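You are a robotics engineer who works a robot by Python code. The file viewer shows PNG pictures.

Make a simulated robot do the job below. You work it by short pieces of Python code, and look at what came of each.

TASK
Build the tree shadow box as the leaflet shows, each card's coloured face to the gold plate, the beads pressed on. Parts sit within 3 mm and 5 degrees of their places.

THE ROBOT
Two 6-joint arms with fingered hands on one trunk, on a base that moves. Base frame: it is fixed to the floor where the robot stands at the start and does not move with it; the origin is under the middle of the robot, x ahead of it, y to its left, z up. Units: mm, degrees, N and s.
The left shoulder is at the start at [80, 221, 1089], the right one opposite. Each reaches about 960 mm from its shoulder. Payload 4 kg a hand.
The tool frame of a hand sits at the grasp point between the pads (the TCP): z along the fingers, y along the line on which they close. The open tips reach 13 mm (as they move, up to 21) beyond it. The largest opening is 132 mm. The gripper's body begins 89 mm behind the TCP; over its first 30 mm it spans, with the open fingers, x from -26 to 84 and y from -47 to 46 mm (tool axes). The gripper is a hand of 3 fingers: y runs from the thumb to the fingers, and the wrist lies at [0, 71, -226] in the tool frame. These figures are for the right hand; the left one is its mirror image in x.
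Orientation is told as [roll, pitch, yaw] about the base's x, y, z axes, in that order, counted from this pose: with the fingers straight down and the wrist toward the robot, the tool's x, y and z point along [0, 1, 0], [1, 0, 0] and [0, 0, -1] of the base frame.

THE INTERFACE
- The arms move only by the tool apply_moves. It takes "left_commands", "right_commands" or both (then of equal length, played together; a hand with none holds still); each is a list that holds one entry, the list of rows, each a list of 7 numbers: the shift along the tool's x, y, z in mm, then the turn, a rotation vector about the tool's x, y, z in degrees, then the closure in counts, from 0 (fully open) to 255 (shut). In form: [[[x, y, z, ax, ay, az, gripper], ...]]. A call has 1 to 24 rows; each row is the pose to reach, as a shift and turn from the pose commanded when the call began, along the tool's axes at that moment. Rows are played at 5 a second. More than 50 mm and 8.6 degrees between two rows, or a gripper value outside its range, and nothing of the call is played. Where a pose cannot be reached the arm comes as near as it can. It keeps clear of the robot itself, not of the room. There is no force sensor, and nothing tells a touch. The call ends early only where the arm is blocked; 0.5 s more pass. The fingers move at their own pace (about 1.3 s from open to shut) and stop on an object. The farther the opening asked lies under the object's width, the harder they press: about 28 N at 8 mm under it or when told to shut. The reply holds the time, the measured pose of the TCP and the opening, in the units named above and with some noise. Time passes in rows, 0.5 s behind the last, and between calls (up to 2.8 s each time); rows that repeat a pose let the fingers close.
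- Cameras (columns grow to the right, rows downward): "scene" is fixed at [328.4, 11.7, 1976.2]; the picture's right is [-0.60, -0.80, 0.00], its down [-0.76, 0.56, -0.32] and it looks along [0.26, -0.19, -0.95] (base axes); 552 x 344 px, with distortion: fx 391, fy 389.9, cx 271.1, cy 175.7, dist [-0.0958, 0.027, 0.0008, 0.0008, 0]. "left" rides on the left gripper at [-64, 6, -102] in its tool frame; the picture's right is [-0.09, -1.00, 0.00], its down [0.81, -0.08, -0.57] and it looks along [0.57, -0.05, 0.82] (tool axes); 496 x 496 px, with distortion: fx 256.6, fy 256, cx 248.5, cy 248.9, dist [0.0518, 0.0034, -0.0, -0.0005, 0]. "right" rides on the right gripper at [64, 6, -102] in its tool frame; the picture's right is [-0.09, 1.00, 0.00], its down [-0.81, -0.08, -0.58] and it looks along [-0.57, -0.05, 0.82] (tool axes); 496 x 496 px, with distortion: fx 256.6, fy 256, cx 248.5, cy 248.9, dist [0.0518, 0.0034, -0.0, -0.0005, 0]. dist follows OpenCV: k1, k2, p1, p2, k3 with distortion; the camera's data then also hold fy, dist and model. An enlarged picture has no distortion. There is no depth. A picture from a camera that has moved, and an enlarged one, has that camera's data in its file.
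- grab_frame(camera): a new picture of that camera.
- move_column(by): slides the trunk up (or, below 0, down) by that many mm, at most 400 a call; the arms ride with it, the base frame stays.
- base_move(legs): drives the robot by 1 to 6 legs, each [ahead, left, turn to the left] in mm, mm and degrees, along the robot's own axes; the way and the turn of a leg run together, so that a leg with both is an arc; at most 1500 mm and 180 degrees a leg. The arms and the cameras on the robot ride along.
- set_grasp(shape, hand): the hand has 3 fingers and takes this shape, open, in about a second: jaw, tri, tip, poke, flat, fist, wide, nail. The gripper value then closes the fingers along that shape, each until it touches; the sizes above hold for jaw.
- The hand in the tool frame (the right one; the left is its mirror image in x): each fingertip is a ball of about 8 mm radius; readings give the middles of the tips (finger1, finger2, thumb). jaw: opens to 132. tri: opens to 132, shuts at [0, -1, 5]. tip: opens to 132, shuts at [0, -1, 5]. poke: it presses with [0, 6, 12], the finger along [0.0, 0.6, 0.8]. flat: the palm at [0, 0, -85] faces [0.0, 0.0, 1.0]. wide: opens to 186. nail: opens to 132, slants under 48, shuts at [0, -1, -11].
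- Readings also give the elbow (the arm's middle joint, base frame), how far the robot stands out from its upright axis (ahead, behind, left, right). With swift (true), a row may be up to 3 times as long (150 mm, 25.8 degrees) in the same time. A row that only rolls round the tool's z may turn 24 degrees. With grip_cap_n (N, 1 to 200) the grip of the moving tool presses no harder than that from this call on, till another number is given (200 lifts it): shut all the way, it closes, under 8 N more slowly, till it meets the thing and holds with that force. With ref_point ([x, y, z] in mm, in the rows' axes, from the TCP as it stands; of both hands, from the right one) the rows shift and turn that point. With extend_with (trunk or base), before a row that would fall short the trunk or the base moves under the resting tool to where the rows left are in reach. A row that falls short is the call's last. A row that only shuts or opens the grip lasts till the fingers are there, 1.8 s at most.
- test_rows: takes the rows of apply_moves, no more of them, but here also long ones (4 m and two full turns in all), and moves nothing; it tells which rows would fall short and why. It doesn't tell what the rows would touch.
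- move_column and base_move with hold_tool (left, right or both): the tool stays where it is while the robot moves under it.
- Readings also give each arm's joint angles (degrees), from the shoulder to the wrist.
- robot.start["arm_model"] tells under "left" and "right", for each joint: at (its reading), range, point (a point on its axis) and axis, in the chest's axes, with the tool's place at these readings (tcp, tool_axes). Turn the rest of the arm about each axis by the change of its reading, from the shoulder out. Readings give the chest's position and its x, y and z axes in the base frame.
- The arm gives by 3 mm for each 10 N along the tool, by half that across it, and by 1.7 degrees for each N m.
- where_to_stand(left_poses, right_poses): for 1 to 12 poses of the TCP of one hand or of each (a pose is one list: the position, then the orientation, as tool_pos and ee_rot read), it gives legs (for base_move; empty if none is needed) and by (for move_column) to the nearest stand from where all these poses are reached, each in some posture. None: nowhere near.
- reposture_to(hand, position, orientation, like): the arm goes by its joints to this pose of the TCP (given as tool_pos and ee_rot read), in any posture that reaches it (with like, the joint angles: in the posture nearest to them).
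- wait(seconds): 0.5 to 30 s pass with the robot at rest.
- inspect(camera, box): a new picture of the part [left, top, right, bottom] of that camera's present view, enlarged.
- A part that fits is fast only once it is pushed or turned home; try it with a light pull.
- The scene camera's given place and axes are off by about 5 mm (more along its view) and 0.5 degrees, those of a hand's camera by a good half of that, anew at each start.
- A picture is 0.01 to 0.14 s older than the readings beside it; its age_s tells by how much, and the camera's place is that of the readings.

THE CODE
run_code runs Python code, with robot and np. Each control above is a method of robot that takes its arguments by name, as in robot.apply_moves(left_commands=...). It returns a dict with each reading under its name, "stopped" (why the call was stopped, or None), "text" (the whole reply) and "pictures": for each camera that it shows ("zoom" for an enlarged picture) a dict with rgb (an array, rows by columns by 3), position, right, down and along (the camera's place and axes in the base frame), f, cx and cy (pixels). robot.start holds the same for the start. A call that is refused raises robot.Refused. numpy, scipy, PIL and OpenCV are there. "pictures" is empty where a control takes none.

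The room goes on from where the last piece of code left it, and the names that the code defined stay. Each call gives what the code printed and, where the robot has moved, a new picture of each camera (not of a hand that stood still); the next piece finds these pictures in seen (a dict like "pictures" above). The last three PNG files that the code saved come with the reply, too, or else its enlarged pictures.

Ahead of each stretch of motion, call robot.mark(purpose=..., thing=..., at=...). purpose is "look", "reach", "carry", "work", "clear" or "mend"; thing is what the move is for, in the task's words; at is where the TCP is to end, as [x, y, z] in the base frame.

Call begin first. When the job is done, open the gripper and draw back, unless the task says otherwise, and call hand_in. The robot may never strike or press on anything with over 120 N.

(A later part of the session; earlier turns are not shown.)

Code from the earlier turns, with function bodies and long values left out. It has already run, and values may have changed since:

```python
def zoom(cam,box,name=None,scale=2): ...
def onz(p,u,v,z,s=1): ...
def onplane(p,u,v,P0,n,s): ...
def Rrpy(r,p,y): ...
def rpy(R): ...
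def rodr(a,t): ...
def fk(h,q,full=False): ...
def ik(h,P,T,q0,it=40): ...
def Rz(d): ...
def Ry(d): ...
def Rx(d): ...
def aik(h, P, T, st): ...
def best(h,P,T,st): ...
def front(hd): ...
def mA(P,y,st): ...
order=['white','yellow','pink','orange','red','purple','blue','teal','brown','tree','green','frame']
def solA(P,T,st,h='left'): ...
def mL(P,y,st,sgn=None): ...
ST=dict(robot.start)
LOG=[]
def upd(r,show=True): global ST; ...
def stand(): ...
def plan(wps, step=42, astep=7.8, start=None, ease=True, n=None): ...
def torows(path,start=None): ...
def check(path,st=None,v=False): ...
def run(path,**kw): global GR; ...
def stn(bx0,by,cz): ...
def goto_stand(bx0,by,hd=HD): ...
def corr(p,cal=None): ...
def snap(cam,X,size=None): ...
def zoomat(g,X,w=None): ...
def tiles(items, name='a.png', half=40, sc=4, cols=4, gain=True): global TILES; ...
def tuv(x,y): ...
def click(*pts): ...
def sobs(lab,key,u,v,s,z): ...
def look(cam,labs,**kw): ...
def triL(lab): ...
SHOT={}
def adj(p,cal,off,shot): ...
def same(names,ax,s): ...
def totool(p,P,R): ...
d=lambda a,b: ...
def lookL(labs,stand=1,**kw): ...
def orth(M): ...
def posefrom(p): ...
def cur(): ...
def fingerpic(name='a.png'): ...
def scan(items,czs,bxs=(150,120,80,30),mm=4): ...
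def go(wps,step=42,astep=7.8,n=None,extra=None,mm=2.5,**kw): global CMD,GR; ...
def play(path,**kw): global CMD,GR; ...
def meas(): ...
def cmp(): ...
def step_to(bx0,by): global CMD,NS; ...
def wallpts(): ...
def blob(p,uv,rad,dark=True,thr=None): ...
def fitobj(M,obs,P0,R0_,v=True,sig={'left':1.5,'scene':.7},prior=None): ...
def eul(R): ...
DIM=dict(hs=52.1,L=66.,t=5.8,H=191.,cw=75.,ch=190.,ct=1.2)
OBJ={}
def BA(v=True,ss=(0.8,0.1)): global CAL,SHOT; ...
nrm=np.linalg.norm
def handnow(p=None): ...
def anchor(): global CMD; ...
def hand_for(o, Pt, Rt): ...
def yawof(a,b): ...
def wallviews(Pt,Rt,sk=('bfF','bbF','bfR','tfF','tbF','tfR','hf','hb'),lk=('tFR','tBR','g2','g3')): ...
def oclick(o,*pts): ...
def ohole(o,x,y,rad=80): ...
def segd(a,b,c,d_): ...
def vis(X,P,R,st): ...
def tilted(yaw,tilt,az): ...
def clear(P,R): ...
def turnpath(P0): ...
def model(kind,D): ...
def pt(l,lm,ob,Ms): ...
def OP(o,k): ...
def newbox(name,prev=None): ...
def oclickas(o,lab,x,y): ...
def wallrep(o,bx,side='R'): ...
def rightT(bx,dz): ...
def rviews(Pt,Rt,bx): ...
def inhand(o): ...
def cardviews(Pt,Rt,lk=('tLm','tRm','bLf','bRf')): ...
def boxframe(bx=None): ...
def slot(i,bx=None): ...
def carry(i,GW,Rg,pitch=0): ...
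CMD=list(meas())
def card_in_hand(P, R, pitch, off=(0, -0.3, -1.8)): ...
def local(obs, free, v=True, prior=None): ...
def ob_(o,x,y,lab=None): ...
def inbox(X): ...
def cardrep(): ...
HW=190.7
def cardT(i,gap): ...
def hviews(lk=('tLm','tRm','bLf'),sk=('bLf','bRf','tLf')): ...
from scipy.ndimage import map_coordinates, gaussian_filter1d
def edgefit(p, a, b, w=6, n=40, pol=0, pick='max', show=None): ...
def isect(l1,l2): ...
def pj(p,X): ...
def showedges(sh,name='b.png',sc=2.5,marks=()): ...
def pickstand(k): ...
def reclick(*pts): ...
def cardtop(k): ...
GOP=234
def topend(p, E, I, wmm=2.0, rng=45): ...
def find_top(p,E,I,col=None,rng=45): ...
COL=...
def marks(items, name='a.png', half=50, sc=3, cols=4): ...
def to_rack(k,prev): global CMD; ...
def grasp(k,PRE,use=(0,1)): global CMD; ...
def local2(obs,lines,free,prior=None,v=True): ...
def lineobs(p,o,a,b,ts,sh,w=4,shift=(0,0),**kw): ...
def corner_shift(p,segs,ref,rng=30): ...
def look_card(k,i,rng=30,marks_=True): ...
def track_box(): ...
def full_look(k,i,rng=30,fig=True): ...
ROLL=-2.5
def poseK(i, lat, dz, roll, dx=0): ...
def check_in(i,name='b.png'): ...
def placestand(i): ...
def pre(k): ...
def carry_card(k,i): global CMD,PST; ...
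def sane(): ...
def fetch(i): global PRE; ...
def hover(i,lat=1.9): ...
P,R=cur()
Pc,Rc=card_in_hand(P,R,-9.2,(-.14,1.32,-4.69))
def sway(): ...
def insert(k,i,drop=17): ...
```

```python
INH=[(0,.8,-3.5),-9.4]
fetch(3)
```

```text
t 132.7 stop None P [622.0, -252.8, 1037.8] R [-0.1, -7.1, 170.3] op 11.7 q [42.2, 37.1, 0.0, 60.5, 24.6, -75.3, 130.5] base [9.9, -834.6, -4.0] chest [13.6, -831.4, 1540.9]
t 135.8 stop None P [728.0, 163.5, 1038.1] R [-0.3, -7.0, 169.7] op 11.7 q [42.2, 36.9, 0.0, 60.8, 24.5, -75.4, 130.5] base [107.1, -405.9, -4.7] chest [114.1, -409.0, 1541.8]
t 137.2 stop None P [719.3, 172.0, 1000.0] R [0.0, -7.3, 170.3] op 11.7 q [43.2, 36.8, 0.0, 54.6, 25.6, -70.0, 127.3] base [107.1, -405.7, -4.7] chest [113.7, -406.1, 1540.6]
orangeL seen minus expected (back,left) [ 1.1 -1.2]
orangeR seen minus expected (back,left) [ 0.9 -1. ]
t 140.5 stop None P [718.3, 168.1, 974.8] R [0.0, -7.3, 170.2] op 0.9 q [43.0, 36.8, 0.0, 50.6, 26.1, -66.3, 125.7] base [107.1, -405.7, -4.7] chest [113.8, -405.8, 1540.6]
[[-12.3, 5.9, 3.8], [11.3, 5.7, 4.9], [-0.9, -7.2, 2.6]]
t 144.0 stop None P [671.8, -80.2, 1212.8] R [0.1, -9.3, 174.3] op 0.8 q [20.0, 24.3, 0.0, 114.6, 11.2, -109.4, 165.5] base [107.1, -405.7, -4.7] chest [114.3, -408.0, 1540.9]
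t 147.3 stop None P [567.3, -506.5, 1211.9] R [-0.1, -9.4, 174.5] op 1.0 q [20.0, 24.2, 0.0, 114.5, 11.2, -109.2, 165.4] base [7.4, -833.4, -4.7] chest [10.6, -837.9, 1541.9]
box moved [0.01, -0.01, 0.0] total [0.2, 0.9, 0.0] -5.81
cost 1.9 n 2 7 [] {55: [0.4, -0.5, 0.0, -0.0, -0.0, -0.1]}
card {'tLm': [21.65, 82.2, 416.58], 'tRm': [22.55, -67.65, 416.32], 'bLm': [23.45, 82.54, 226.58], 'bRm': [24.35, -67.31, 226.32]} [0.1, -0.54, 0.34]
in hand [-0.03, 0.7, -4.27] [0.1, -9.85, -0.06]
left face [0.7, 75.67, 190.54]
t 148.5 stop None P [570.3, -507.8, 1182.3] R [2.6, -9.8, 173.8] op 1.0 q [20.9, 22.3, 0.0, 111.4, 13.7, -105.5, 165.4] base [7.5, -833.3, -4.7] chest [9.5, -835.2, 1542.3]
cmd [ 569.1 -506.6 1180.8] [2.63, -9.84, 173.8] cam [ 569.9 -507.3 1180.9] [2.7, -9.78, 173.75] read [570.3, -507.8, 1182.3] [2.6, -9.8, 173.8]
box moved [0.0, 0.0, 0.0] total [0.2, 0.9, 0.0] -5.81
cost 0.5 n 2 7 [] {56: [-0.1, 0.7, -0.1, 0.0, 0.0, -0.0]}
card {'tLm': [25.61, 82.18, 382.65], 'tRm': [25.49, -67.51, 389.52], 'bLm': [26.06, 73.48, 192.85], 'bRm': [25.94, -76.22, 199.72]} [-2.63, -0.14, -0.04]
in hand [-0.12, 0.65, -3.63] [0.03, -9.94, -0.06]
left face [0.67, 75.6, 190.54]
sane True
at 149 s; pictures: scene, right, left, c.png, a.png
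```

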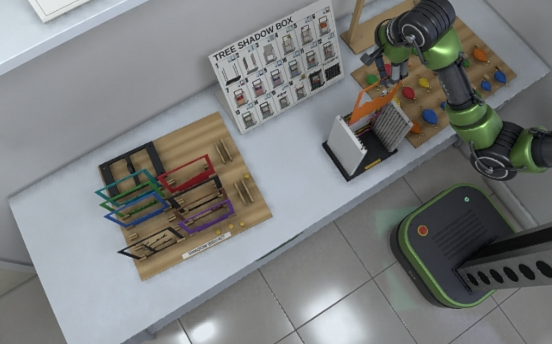

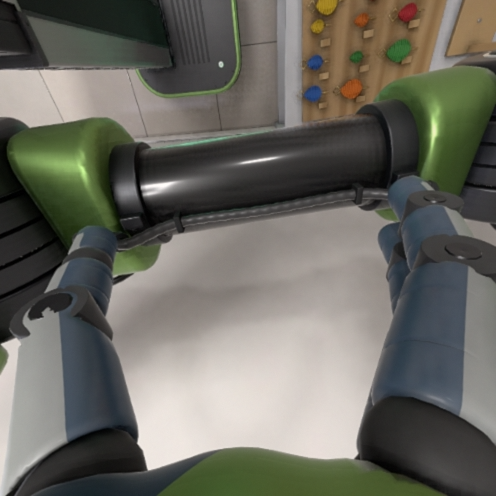

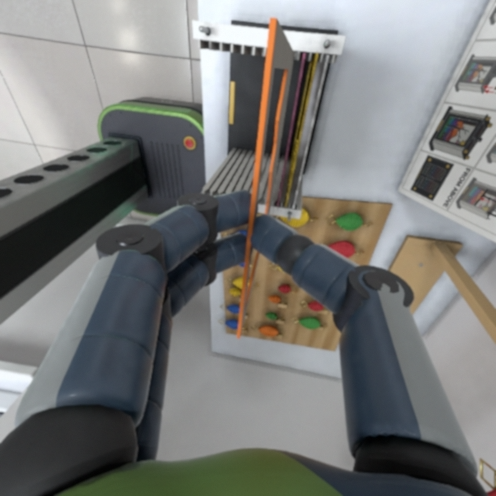

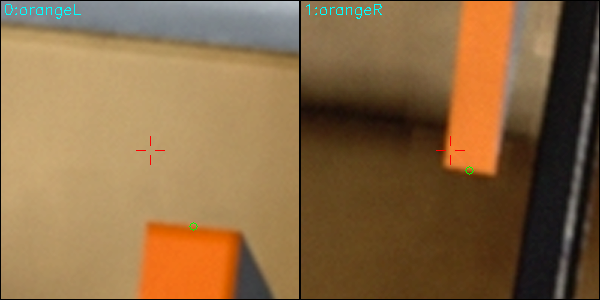

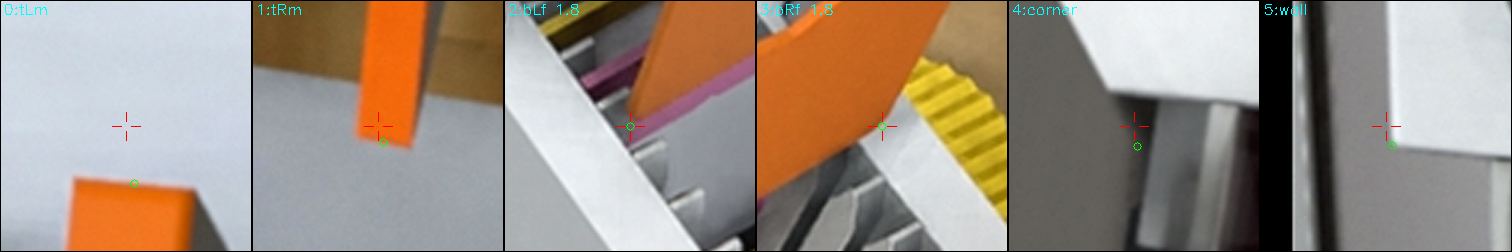

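```python
def seated(k,i):
    s,y=slot(i); Rb_=Rz(y); c=s+[0,0,DIM['ch']]; X=[]
    for sg in (1,-1):
        E=c+Rb_[:,1]*(sg*75-.2); p=lookL([('e',E)])[0][1]; uv=find_top(p,E,c,COL[k],rng=35)
        X.append(inbox(onz(corr(p),*uv,E[2])) if uv is not None else [99,99,99])
    w=X[0][1]-X[1][1]; print('seated',k,X,'width',round(w,1)); check_in(i)
    return abs(w-149.9)<3 and all(abs(x[0]-(55-10*i))<3 for x in X)
def cycle(i):
    insert(order[i],i)
    if not seated(order[i],i): print('check the seat'); return
    if i<11: fetch(i+1)
cycle(3)
```

```text
t 152.9 stop None P [566.6, -515.4, 1004.1] R [-0.2, -10.1, 174.3] op 9.6 q [18.6, 10.6, 0.0, 95.9, 9.8, -78.0, 160.4] base [7.5, -833.3, -4.7] chest [9.0, -835.5, 1542.3]
cmd [ 568.4 -514.  1003.1] [0.02, -9.94, 174.25] cam [ 567.6 -513.6 1002.6] [-0.23, -10.16, 174.34] read [566.6, -515.4, 1004.1] [-0.2, -10.1, 174.3]
seated orange [[26.1, 74.91, 190.0], [25.77, -76.49, 190.0]] width 151.4
t 155.0 stop None P [668.7, -332.6, 1036.4] R [0.1, -7.4, 170.2] op 12.7 q [34.0, 36.8, 0.0, 60.8, 21.2, -72.3, 138.7] base [7.5, -833.3, -4.7] chest [9.9, -834.7, 1542.2]
t 158.3 stop None P [757.9, -12.2, 1036.9] R [0.0, -7.3, 170.1] op 12.7 q [34.0, 36.7, 0.0, 61.1, 21.2, -72.3, 138.7] base [97.1, -513.6, -4.6] chest [100.0, -514.1, 1540.5]
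t 159.4 stop None P [761.6, -8.8, 998.5] R [0.1, -7.4, 170.2] op 12.7 q [34.2, 38.0, 0.0, 52.5, 22.3, -65.7, 135.8] base [97.1, -513.6, -4.6] chest [101.5, -512.6, 1541.7]
redL seen minus expected (back,left) [-0.4 -0.3]
redR seen minus expected (back,left) [-0.5 -0.3]
t 162.3 stop None P [762.1, -9.9, 974.9] R [0.1, -6.7, 170.0] op 1.7 q [34.1, 38.1, 0.0, 48.2, 23.5, -61.4, 133.7] base [97.1, -513.6, -4.6] chest [101.5, -512.7, 1541.7]
[[-12.8, 6.0, 4.2], [12.5, 5.7, 5.3], [0.5, -7.4, 2.0]]
t 166.0 stop None P [670.2, -189.3, 1210.4] R [0.2, -9.3, 174.1] op 1.6 q [19.2, 25.6, 0.0, 112.1, 11.0, -108.1, 165.6] base [97.1, -513.6, -4.6] chest [100.5, -514.2, 1541.9]
t 168.4 stop None P [559.3, -510.2, 1209.5] R [0.1, -9.2, 174.0] op 1.7 q [19.3, 25.6, 0.0, 112.1, 11.0, -108.1, 165.5] base [-19.2, -835.0, -4.7] chest [-11.7, -833.2, 1540.2]
box moved [0.0, 0.0, 0.0] total [0.2, 0.9, 0.0] -5.81
cost 1.6 n 2 7 [] {63: [-0.7, -0.3, 0.0, -0.0, 0.0, -0.0]}
card {'tLm': [13.03, 78.47, 410.44], 'tRm': [16.44, -71.33, 412.85], 'bLm': [17.16, 75.5, 220.51], 'bRm': [20.56, -74.29, 222.92]} [-0.92, -1.22, 1.32]
in hand [0.28, 0.34, -2.7] [-0.93, -10.62, 1.56]
left face [0.7, 75.63, 190.54]
t 169.9 stop None P [560.7, -505.4, 1185.1] R [1.7, -10.3, 172.4] op 1.4 q [20.7, 24.5, 0.0, 108.6, 13.2, -105.4, 163.7] base [-19.3, -835.3, -4.7] chest [-13.2, -837.3, 1541.5]
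cmd [ 559.1 -505.2 1182.4] [1.89, -10.57, 172.31] cam [ 559.1 -504.8 1185. ] [1.7, -10.36, 172.45] read [560.7, -505.4, 1185.1] [1.7, -10.3, 172.4]
box moved [0.0, 0.0, 0.0] total [0.2, 0.9, 0.0] -5.81
cost 4.3 n 2 7 [] {64: [0.7, 0.3, -0.4, 0.0, -0.0, -0.0]}
card {'tLm': [16.0, 82.72, 387.45], 'tRm': [16.07, -67.06, 392.28], 'bLm': [14.13, 76.6, 197.56], 'bRm': [14.2, -73.17, 202.38]} [-1.84, 0.56, 0.01]
in hand [0.46, 0.16, -3.66] [-0.45, -9.82, 1.48]
left face [0.7, 75.69, 190.54]
sane True
at 170 s; pictures: scene, right, left, b.png, c.png, a.png
```

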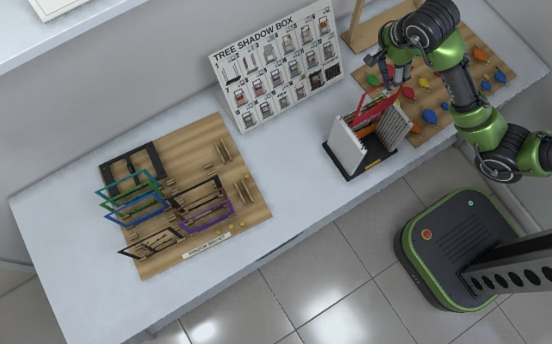

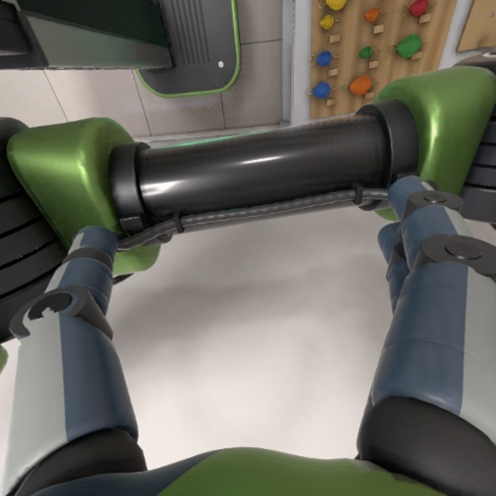

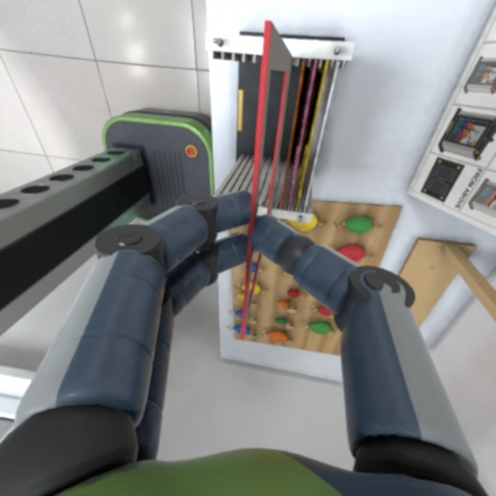

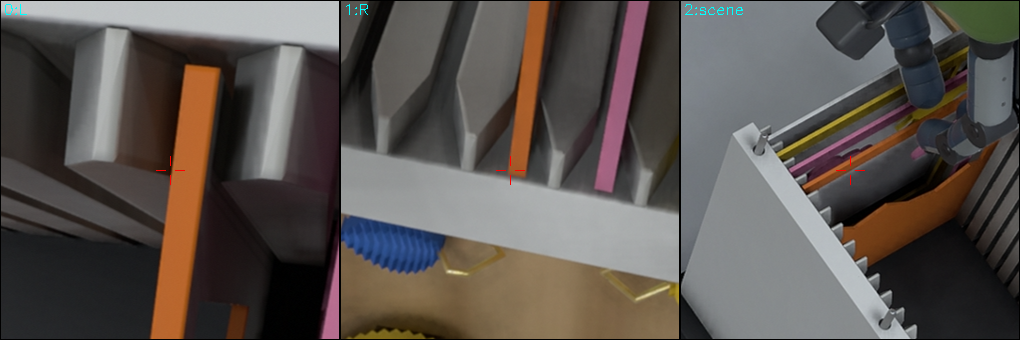

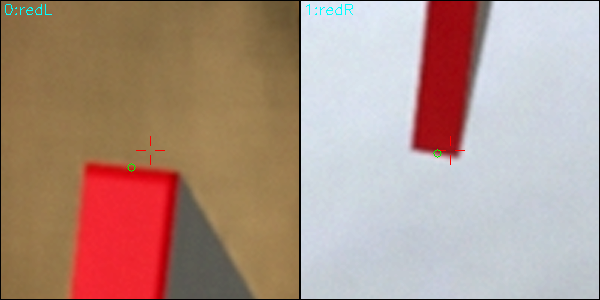

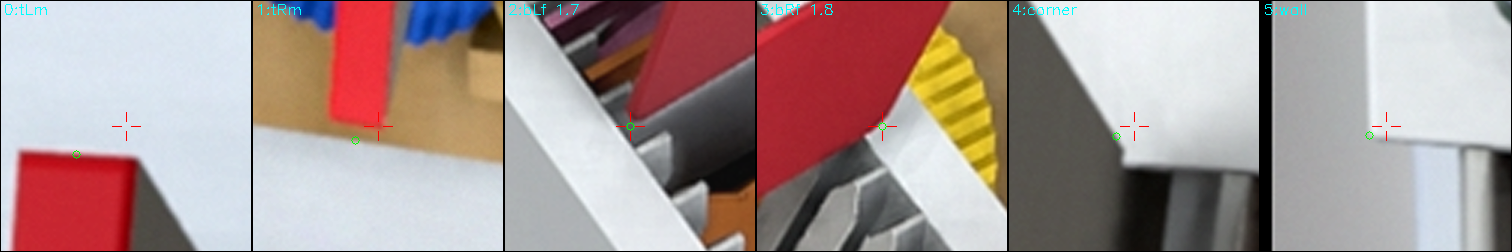

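```python
E=OP('K','tRm'); p=lookL([('tRm',E)])[0][1]; A,ss,tt,e_,u,v,w=topend(p,E,OBJ['K']['P'])
print(find_top(p,E,OBJ['K']['P'],COL['red']),e_,w)
def find_top(p,E,I,col=None,rng=45):
    A,ss,tt,e_,u,v,w=topend(p,E,I,rng=rng)
    pr=A[(ss>-75)&(ss<-50)].mean(0); g=nrm(gaussian_filter1d(pr,2,axis=0,order=1),axis=1); best=None
    for ww in np.arange(.85*w,1.15*w,.5):
        k=int(round(ww*2))
        for i in range(8,len(tt)-k-8):
            ins=pr[i+6:i+k-5]; sc=np.sqrt(g[i]*g[i+k])/(1+.5*ins.std(0).max())
            if col is not None:
                c_=ins.mean(0)+3; sc*=np.exp(-nrm(c_/c_.sum()-np.array(col)/sum(col))**2/.03)
            if best is None or sc>best[0]: best=(sc,i,i+k)
    _,i,j=best; tc=(tt[i]+tt[j])/2; sel=abs(tt-tc)<w*.2
    pl=A[:,sel].mean(1); gg=nrm(gaussian_filter1d(pl,2,axis=0,order=1),axis=1); gg[ss<-50]=0
    big=np.where(gg>max(.3*gg.max(),.6))[0]
    if len(big)==0: return None
    k0=big[0]; k=k0+np.argmax(gg[k0:k0+(14 if w>28 else 8)])
    pr=A[max(0,k-44):k-14].mean(0); g=nrm(gaussian_filter1d(pr,2,axis=0,order=1),axis=1)
    i2=i-6+np.argmax(g[i-6:i+7]); j2=j-6+np.argmax(g[j-6:j+7])
    return e_+ss[k]*u+(tt[i2]+tt[j2])/2*v
full_look('red',4,rng=10); print(sane())
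```

```text
[237.7 252.7] [237.9 252.7] 19.024121841027174
box moved [0.0, 0.0, 0.0] total [0.2, 0.9, 0.0] -5.81
cost 2.4 n 2 7 [] {64: [0.7, 0.3, -0.3, 0.0, -0.0, -0.0]}
card {'tLm': [15.9, 82.78, 386.75], 'tRm': [15.94, -66.99, 391.79], 'bLm': [14.29, 76.38, 196.86], 'bRm': [14.34, -73.39, 201.9]} [-1.93, 0.48, 0.0]
in hand [0.37, 0.14, -3.0] [-0.54, -9.9, 1.48]
left face [0.69, 75.73, 190.54]
True
at 170 s; pictures: a.png
```

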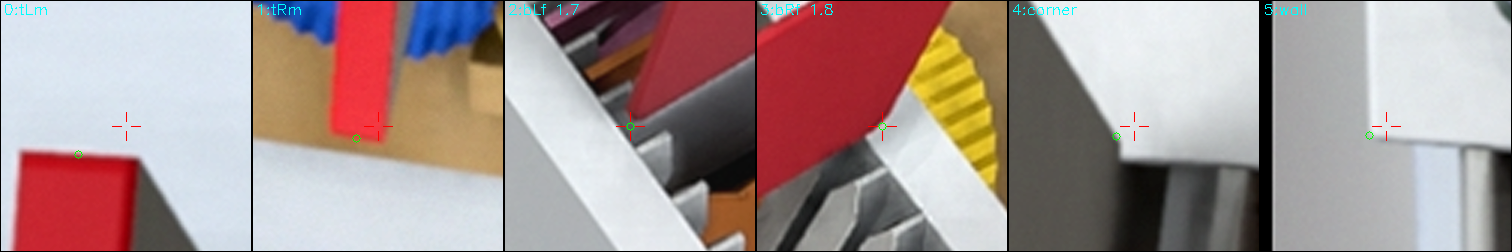

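```python
cycle(4)
```

```text
t 174.8 stop None P [559.0, -512.8, 1005.1] R [-0.4, -9.8, 172.8] op 9.7 q [19.1, 12.6, 0.0, 93.3, 10.8, -77.5, 158.5] base [-19.3, -835.4, -4.7] chest [-13.1, -838.1, 1542.2]
cmd [ 558.2 -512.3 1003.2] [-0.29, -9.91, 172.78] cam [ 558.3 -511.7 1003.2] [-0.08, -9.87, 172.85] read [559.0, -512.8, 1005.1] [-0.4, -9.8, 172.8]
seated red [[16.11, 74.62, 190.0], [15.71, -76.49, 190.0]] width 151.1
t 177.5 stop None P [510.6, -170.2, 1037.3] R [0.2, -7.1, 170.0] op 10.5 q [54.7, 37.2, 0.0, 60.3, 28.6, -80.8, 119.6] base [-19.3, -835.4, -4.7] chest [-12.9, -836.2, 1541.5]
t 180.1 stop None P [615.8, 13.1, 1038.4] R [0.1, -7.1, 170.0] op 10.5 q [54.7, 37.1, 0.0, 60.5, 28.6, -80.8, 119.7] base [86.5, -658.4, -4.5] chest [91.9, -653.4, 1540.2]
t 182.3 stop None P [619.1, 16.7, 998.8] R [0.2, -7.1, 170.0] op 10.5 q [54.7, 38.2, 0.0, 52.0, 29.4, -74.4, 116.0] base [86.6, -658.3, -4.5] chest [92.1, -651.9, 1540.3]
purpleL seen minus expected (back,left) [-0.4 -1.1]
purpleR seen minus expected (back,left) [ 0.1 -0.9]
t 184.5 stop None P [620.4, 14.3, 972.9] R [-0.1, -7.0, 170.3] op 0.7 q [54.4, 38.5, 0.0, 47.2, 30.0, -70.1, 113.9] base [86.6, -658.3, -4.5] chest [92.3, -651.6, 1540.3]
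[[-11.6, 6.3, 4.5], [12.6, 7.1, 4.7], [0.6, -5.8, 1.9]]
t 188.5 stop None P [653.2, -333.9, 1209.9] R [0.0, -9.3, 173.9] op 0.2 q [18.9, 24.2, 0.0, 114.2, 10.8, -108.7, 165.9] base [86.6, -658.3, -4.5] chest [93.3, -652.9, 1541.4]
t 191.1 stop None P [550.3, -516.2, 1209.1] R [0.1, -9.3, 173.7] op 0.3 q [19.0, 24.2, 0.0, 114.2, 10.9, -108.7, 165.8] base [-17.4, -834.3, -4.8] chest [-12.7, -833.3, 1541.1]
box moved [0.0, 0.0, 0.0] total [0.2, 0.9, 0.0] -5.81
cost 7.4 n 2 7 [] {71: [-0.3, 0.4, -0.6, -0.1, 0.1, 0.0]}
card {'tLm': [5.89, 72.22, 412.82], 'tRm': [4.71, -77.61, 414.81], 'bLm': [8.59, 69.68, 222.85], 'bRm': [7.41, -80.16, 224.84]} [-0.76, -0.82, -0.44]
in hand [-0.67, 1.27, -3.98] [-0.67, -10.0, -0.11]
left face [0.7, 75.87, 190.54]
t 192.8 stop None P [549.7, -504.8, 1183.6] R [1.7, -9.7, 173.9] op 0.0 q [21.0, 22.6, 0.0, 111.1, 12.7, -105.2, 165.0] base [-17.4, -834.2, -4.8] chest [-13.5, -835.0, 1540.0]
cmd [ 549.8 -505.1 1181. ] [1.84, -9.99, 173.98] cam [ 549.5 -504.2 1180.2] [1.7, -9.71, 173.94] read [549.7, -504.8, 1183.6] [1.7, -9.7, 173.9]
box moved [0.01, -0.0, 0.0] total [0.2, 0.9, 0.0] -5.81
cost 6.2 n 2 7 [] {72: [-0.1, -0.1, -0.4, -0.1, 0.0, -0.0]}
card {'tLm': [5.24, 82.9, 382.07], 'tRm': [4.04, -66.81, 388.68], 'bLm': [5.75, 74.51, 192.25], 'bRm': [4.55, -75.19, 198.86]} [-2.53, -0.17, -0.45]
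in hand [-0.7, 1.04, -3.77] [-0.69, -9.9, -0.51]
left face [0.73, 76.06, 190.54]
sane True
at 193 s; pictures: scene, left, b.png, c.png, a.png
```

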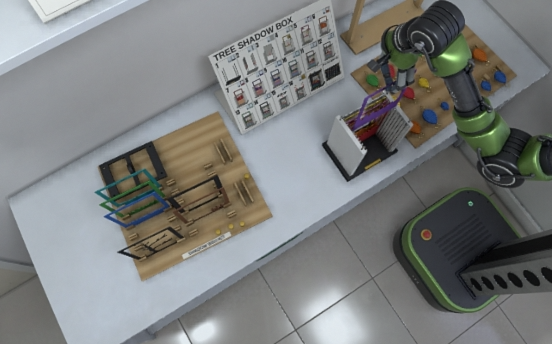

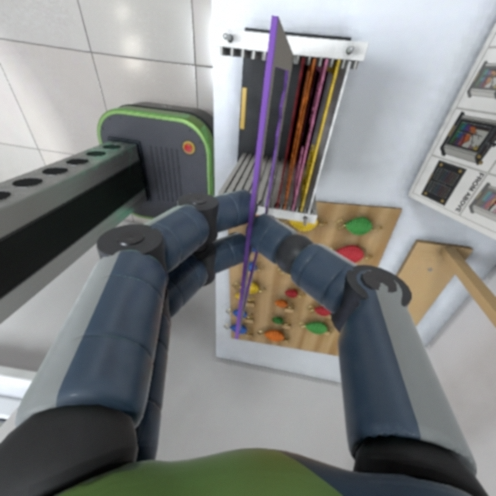

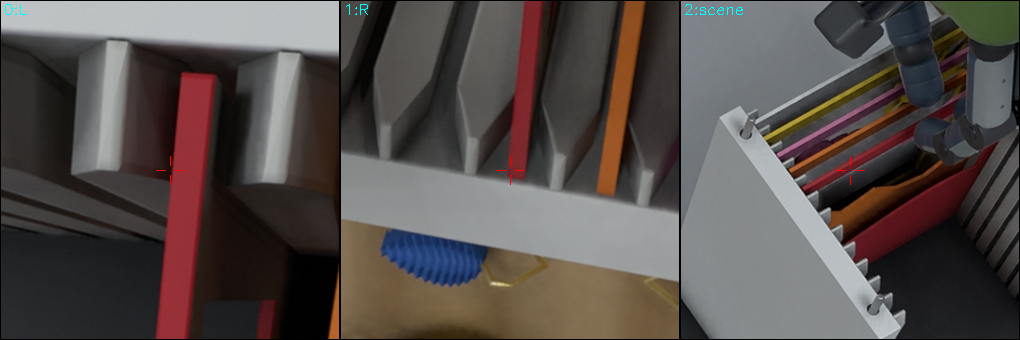

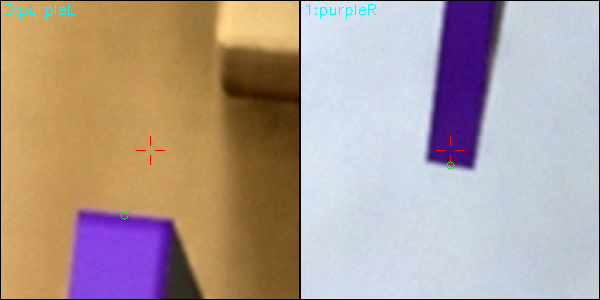

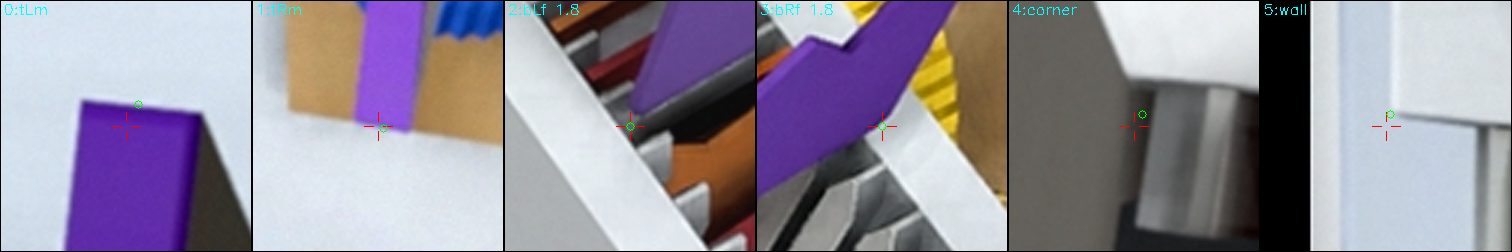

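```python
cb,yb=boxframe(); WL0=Rz(-yb)@(OBJ['WL']['P']-cb); WL0[1]-=0.41; WLR=Rz(-yb)@OBJ['WL']['R']; print(WL0,eul(WLR))
def full_look(k,i,rng=30,fig=True,dbg=False):
    track_box(); cb,yb=boxframe(); OBJ['WL']=dict(kind='wall',P=cb+Rz(yb)@WL0,R=Rz(yb)@WLR); SHOT.pop(('left',len(LOG)),None) if False else None
    obs,lines,T,sh=look_card(k,i,rng); local2(obs,lines,['K'],v=False)
    p=T[0][1]; sh2=[]
    lines+=lineobs(p,'K','tLk','bLk',(.04,.8),sh2,w=7,pick='max')
    pw=lookL([('w',OP('WL','hf')+Rz(yb)@np.array([20,0,0]))])[0][1]
    lines+=lineobs(pw,'WL','tfF','tbF',(.02,.3),sh2,w=16)+lineobs(pw,'WL','tfF','tfR',(.12,.88),sh2,w=16)
    local2(obs,lines,['K','WL'],prior={'WL':[.3,.3,.1,.02,.02,.1]}); cardrep()
    print('left face',inbox((OP('WL','tfR')+OP('WL','tbR'))/2))
    if dbg: showedges(sh2,'b.png',1.5); showedges(sh,'c.png',1.5)
    if fig:
        T2=[(l,p_,OP('K',l[:3]),pj(p_,OP('K',l[:3]))) for l,p_,X,uv in T]
        marks(T2+[('corner',p,OP('K','bLk'),pj(p,OP('K','bLk'))),('wall',pw,OP('WL','tfR'),pj(pw,OP('WL','tfR')))],half=42,sc=3,cols=6)
full_look('purple',5,rng=8,dbg=True)
```

```text
[  0.7  81.5 190.5] [-0.0, 0.02, -0.03]
box moved [0.0, 0.0, 0.0] total [0.2, 0.9, 0.0] -5.81
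cost 5.8 n 2 7 [] {72: [-0.1, -0.1, -0.4, -0.1, 0.0, 0.0]}
card {'tLm': [5.27, 82.89, 382.13], 'tRm': [4.09, -66.81, 388.71], 'bLm': [5.73, 74.54, 192.31], 'bRm': [4.55, -75.16, 198.89]} [-2.52, -0.16, -0.44]
in hand [-0.7, 1.07, -3.78] [-0.67, -9.89, -0.53]
left face [0.75, 75.84, 190.54]
at 193 s; pictures: b.png, c.png, a.png
```

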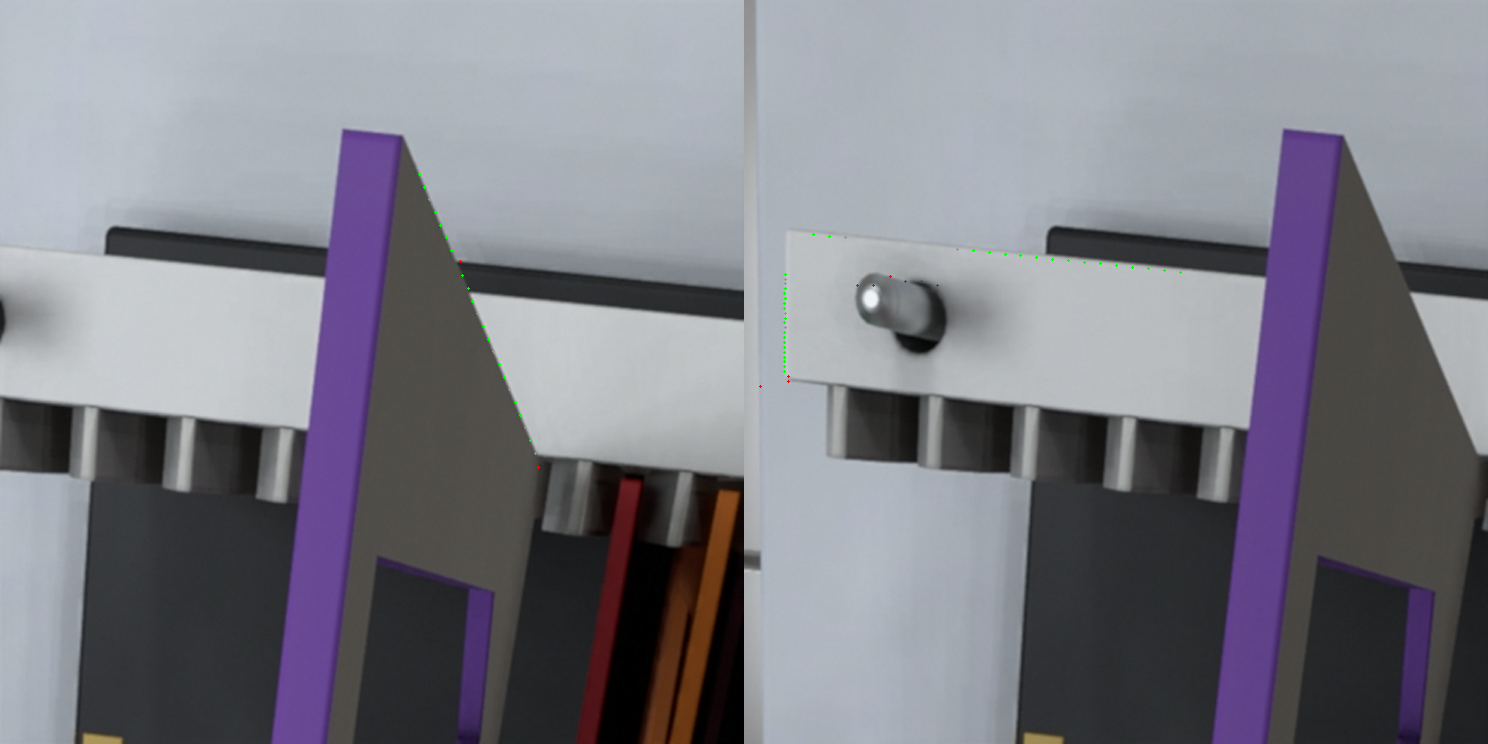

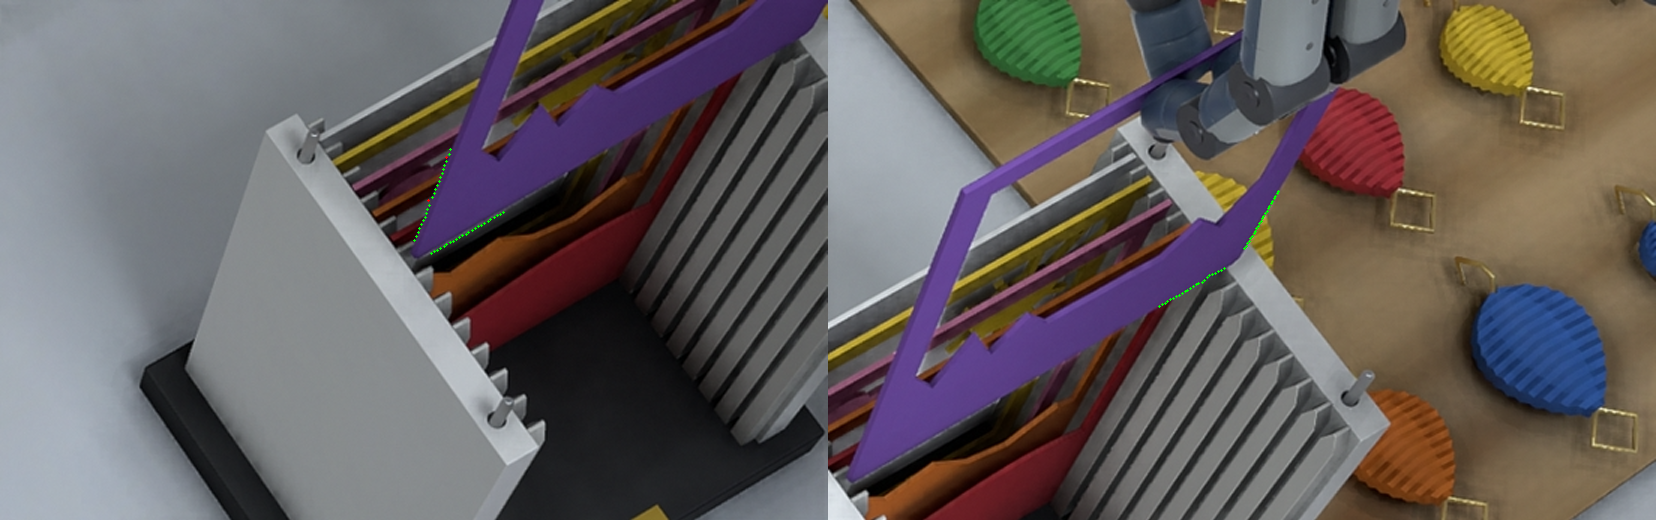

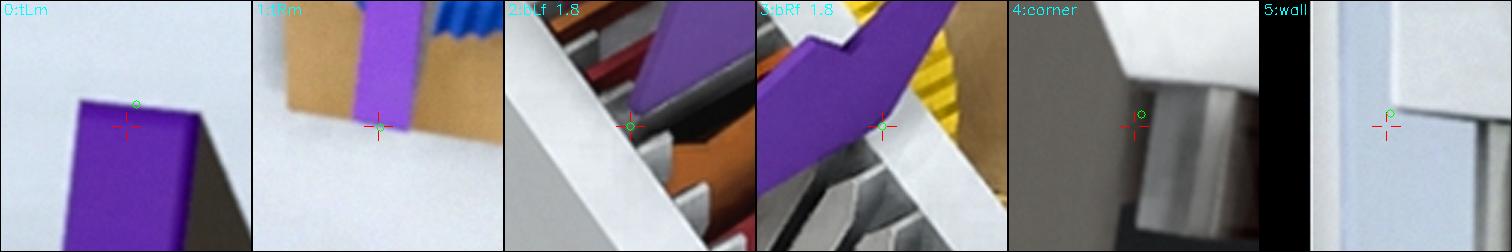

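```python
_poseK=poseK
def poseK(i,lat,dz,roll,dx=0): return _poseK(i,lat+0.3,dz,roll,dx)
cycle(5)
```

```text
t 197.2 stop None P [549.8, -513.9, 1006.3] R [-0.9, -10.0, 174.9] op 10.7 q [18.7, 11.0, 0.0, 95.7, 8.9, -77.8, 161.0] base [-17.4, -834.2, -4.8] chest [-13.7, -835.1, 1540.0]
cmd [ 548.9 -512.6 1003. ] [-0.78, -9.88, 174.84] cam [ 549.9 -512.8 1004.8] [-0.78, -9.99, 174.87] read [549.8, -513.9, 1006.3] [-0.9, -10.0, 174.9]
seated purple [[7.45, 74.7, 190.0], [6.35, -75.81, 190.0]] width 150.5
t 199.8 stop None P [626.0, -301.0, 1039.0] R [0.1, -7.3, 170.5] op 11.0 q [38.1, 36.6, 0.0, 61.7, 22.4, -74.1, 135.6] base [-17.4, -834.2, -4.8] chest [-13.4, -834.5, 1540.1]
t 203.9 stop None P [758.5, 166.4, 1039.9] R [-0.1, -7.3, 170.1] op 11.0 q [38.1, 36.6, 0.0, 61.5, 22.4, -74.0, 135.6] base [111.0, -364.8, -5.3] chest [115.9, -364.1, 1541.8]
t 205.2 stop None P [753.8, 164.7, 998.1] R [0.0, -7.4, 170.1] op 11.0 q [38.2, 35.7, 0.0, 56.4, 23.3, -68.5, 133.0] base [110.9, -364.8, -5.2] chest [116.9, -364.0, 1540.2]
blueL seen minus expected (back,left) [ 0.6 -0.9]
blueR seen minus expected (back,left) [-0.2 -2.3]
t 208.4 stop None P [756.7, 162.9, 973.8] R [-0.1, -6.9, 170.7] op 0.0 q [37.9, 36.1, 0.0, 51.5, 24.1, -63.7, 131.6] base [110.9, -364.8, -5.3] chest [117.0, -363.9, 1540.2]
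[[-11.6, 7.1, 5.1], [11.9, 6.5, 4.1], [-0.7, -5.9, 3.5]]
t 211.4 stop None P [686.8, -37.6, 1210.3] R [-0.2, -9.0, 174.2] op 0.0 q [20.1, 25.2, 0.0, 112.6, 11.0, -108.0, 165.4] base [110.9, -364.8, -5.2] chest [117.5, -363.5, 1541.3]
t 214.9 stop None P [538.6, -509.7, 1211.0] R [-0.1, -9.0, 174.4] op 0.0 q [20.2, 25.2, 0.0, 112.6, 11.1, -108.0, 165.4] base [-34.4, -836.9, -5.1] chest [-31.6, -838.0, 1540.1]
box moved [0.0, 0.0, 0.0] total [0.2, 0.9, 0.0] -5.81
cost 3.6 n 2 7 [] {79: [0.3, 0.1, -0.6, -0.0, -0.0, 0.0]}
card {'tLm': [-5.74, 77.4, 414.79], 'tRm': [-8.73, -72.42, 415.7], 'bLm': [-6.0, 76.25, 224.79], 'bRm': [-8.98, -73.57, 225.7]} [-0.35, 0.07, -1.14]
in hand [-0.04, 1.49, -3.89] [-0.12, -8.94, -1.43]
left face [0.7, 75.78, 190.55]
check the fit
at 215 s; pictures: scene, right, left, b.png, c.png, a.png
```

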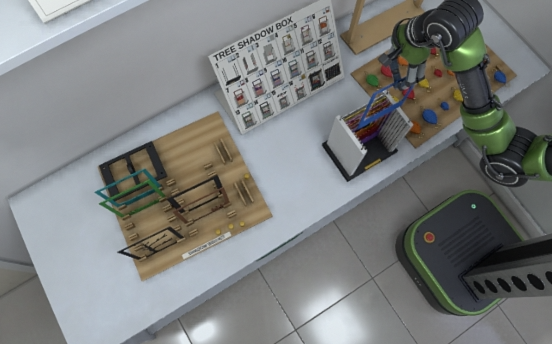

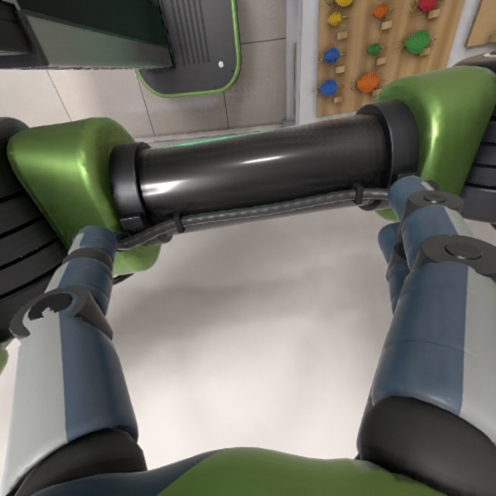

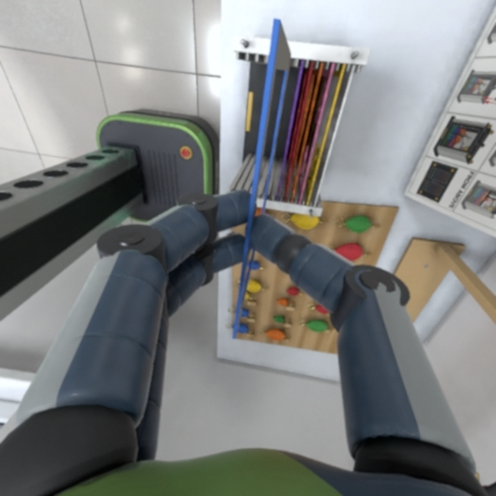

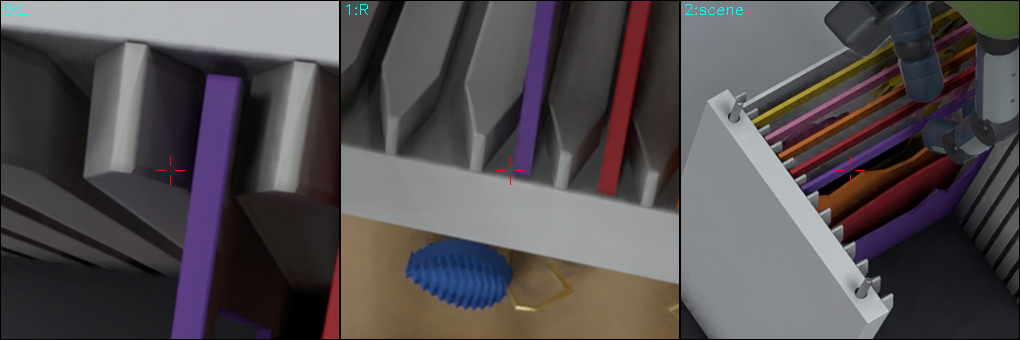

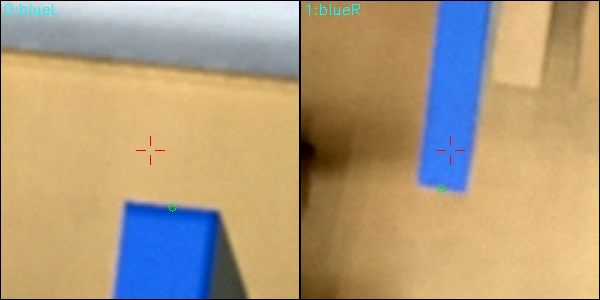

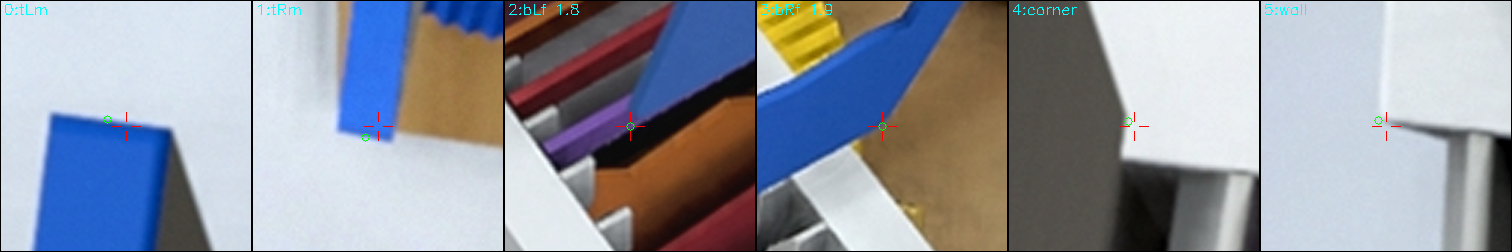

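```python
def sane():
    Ph,Rh=handnow(); P_,R_=card_in_hand(Ph,Rh,0,(0,0,0)); t=Rh.T@(OBJ['K']['P']-Ph); e_=eul(R_.T@OBJ['K']['R'])
    return abs(t[0])<3 and abs(t[1]-.8)<1.6 and abs(t[2]+3.3)<2.5 and abs(e_[0])<1.4 and -14<e_[1]<-5 and nrm(SHOT[('left',len(LOG))][:3])<3.5
hover(6); full_look('blue',6,rng=14); print(sane())
```

```text
t 216.6 stop None P [541.6, -506.7, 1182.8] R [2.3, -9.2, 175.1] op 0.0 q [21.3, 23.3, 0.0, 109.8, 12.7, -104.0, 166.0] base [-34.4, -836.8, -5.1] chest [-30.9, -837.4, 1541.5]
cmd [ 540.2 -503.8 1181.1] [2.19, -8.99, 175.26] cam [ 540.3 -505.  1181.1] [2.31, -9.24, 175.12] read [541.6, -506.7, 1182.8] [2.3, -9.2, 175.1]
box moved [0.0, 0.0, 0.0] total [0.2, 0.9, 0.0] -5.81
cost 1.0 n 2 7 [] {80: [0.5, 0.3, -0.0, -0.0, -0.0, -0.0]}
card {'tLm': [-4.08, 81.08, 382.96], 'tRm': [-3.74, -68.58, 390.58], 'bLm': [-6.28, 71.42, 193.22], 'bRm': [-5.94, -78.24, 200.83]} [-2.91, 0.67, 0.09]
in hand [-0.06, 1.18, -3.91] [-0.44, -8.51, -1.19]
left face [0.79, 75.73, 190.54]
True
at 217 s; pictures: scene, left, a.png
```

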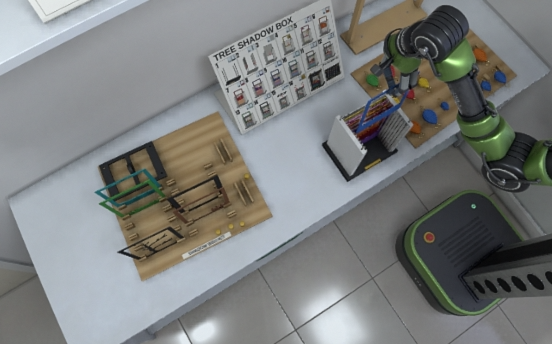

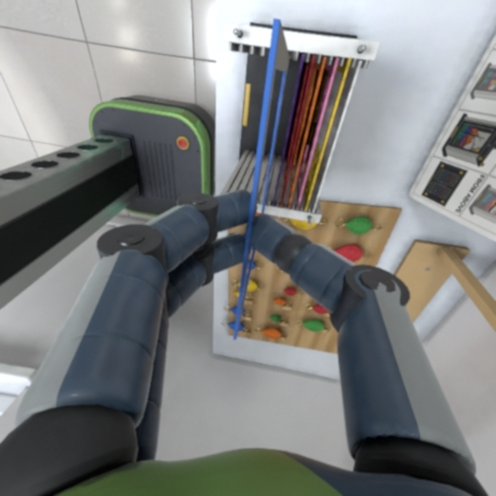

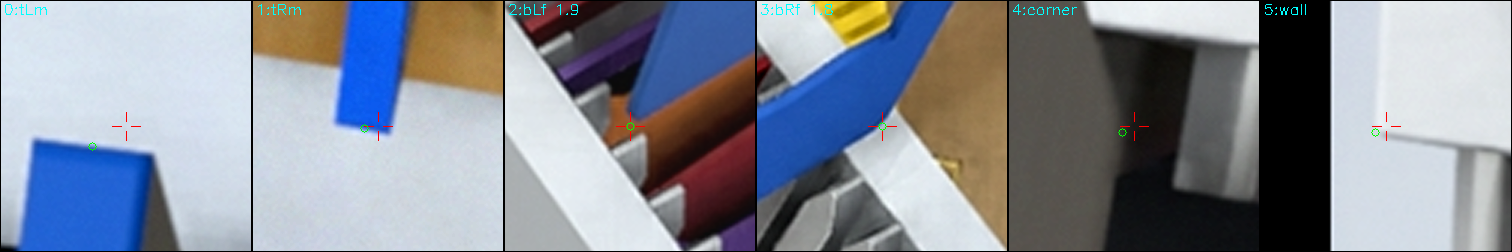

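```python
cycle(6)
```

```text
t 220.8 stop None P [537.7, -511.4, 1003.6] R [-0.8, -8.3, 175.7] op 10.0 q [19.4, 10.9, 0.0, 95.1, 9.5, -75.6, 160.9] base [-34.4, -836.8, -5.0] chest [-31.3, -836.1, 1541.3]
cmd [ 539.1 -511.1 1003. ] [-0.62, -8.5, 175.45] cam [ 536.4 -510.6 1001.6] [-0.79, -8.31, 175.64] read [537.7, -511.4, 1003.6] [-0.8, -8.3, 175.7]
seated blue [[-6.52, 76.82, 190.0], [99, 99, 99]] width -22.2
check the seat
at 221 s; pictures: scene, left, b.png
```

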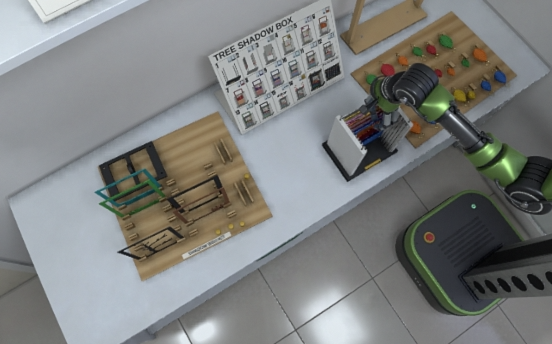

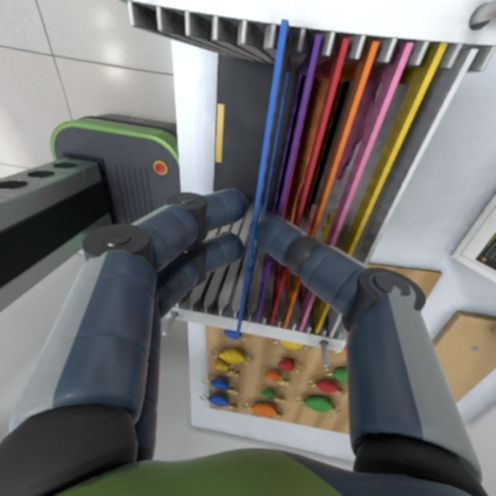

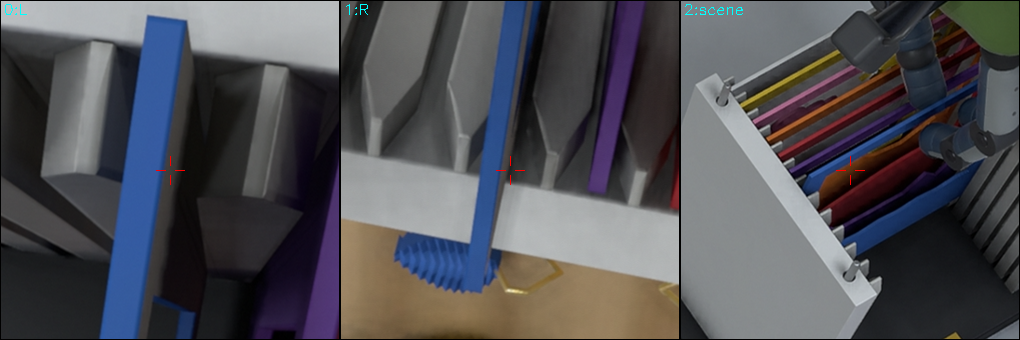

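```python
print(ST['left_fingertips']); p=zoom('left',[215,170,315,270],'a.png',2); fingerpic('c.png'); p=zoom('scene',[335,100,405,150],'b.png',2)
```

```text
[[-11.9, 11.3, 4.0], [12.1, 10.2, 4.5], [0.2, -11.4, 2.0]]
at 221 s; pictures: a.png, c.png, b.png
```

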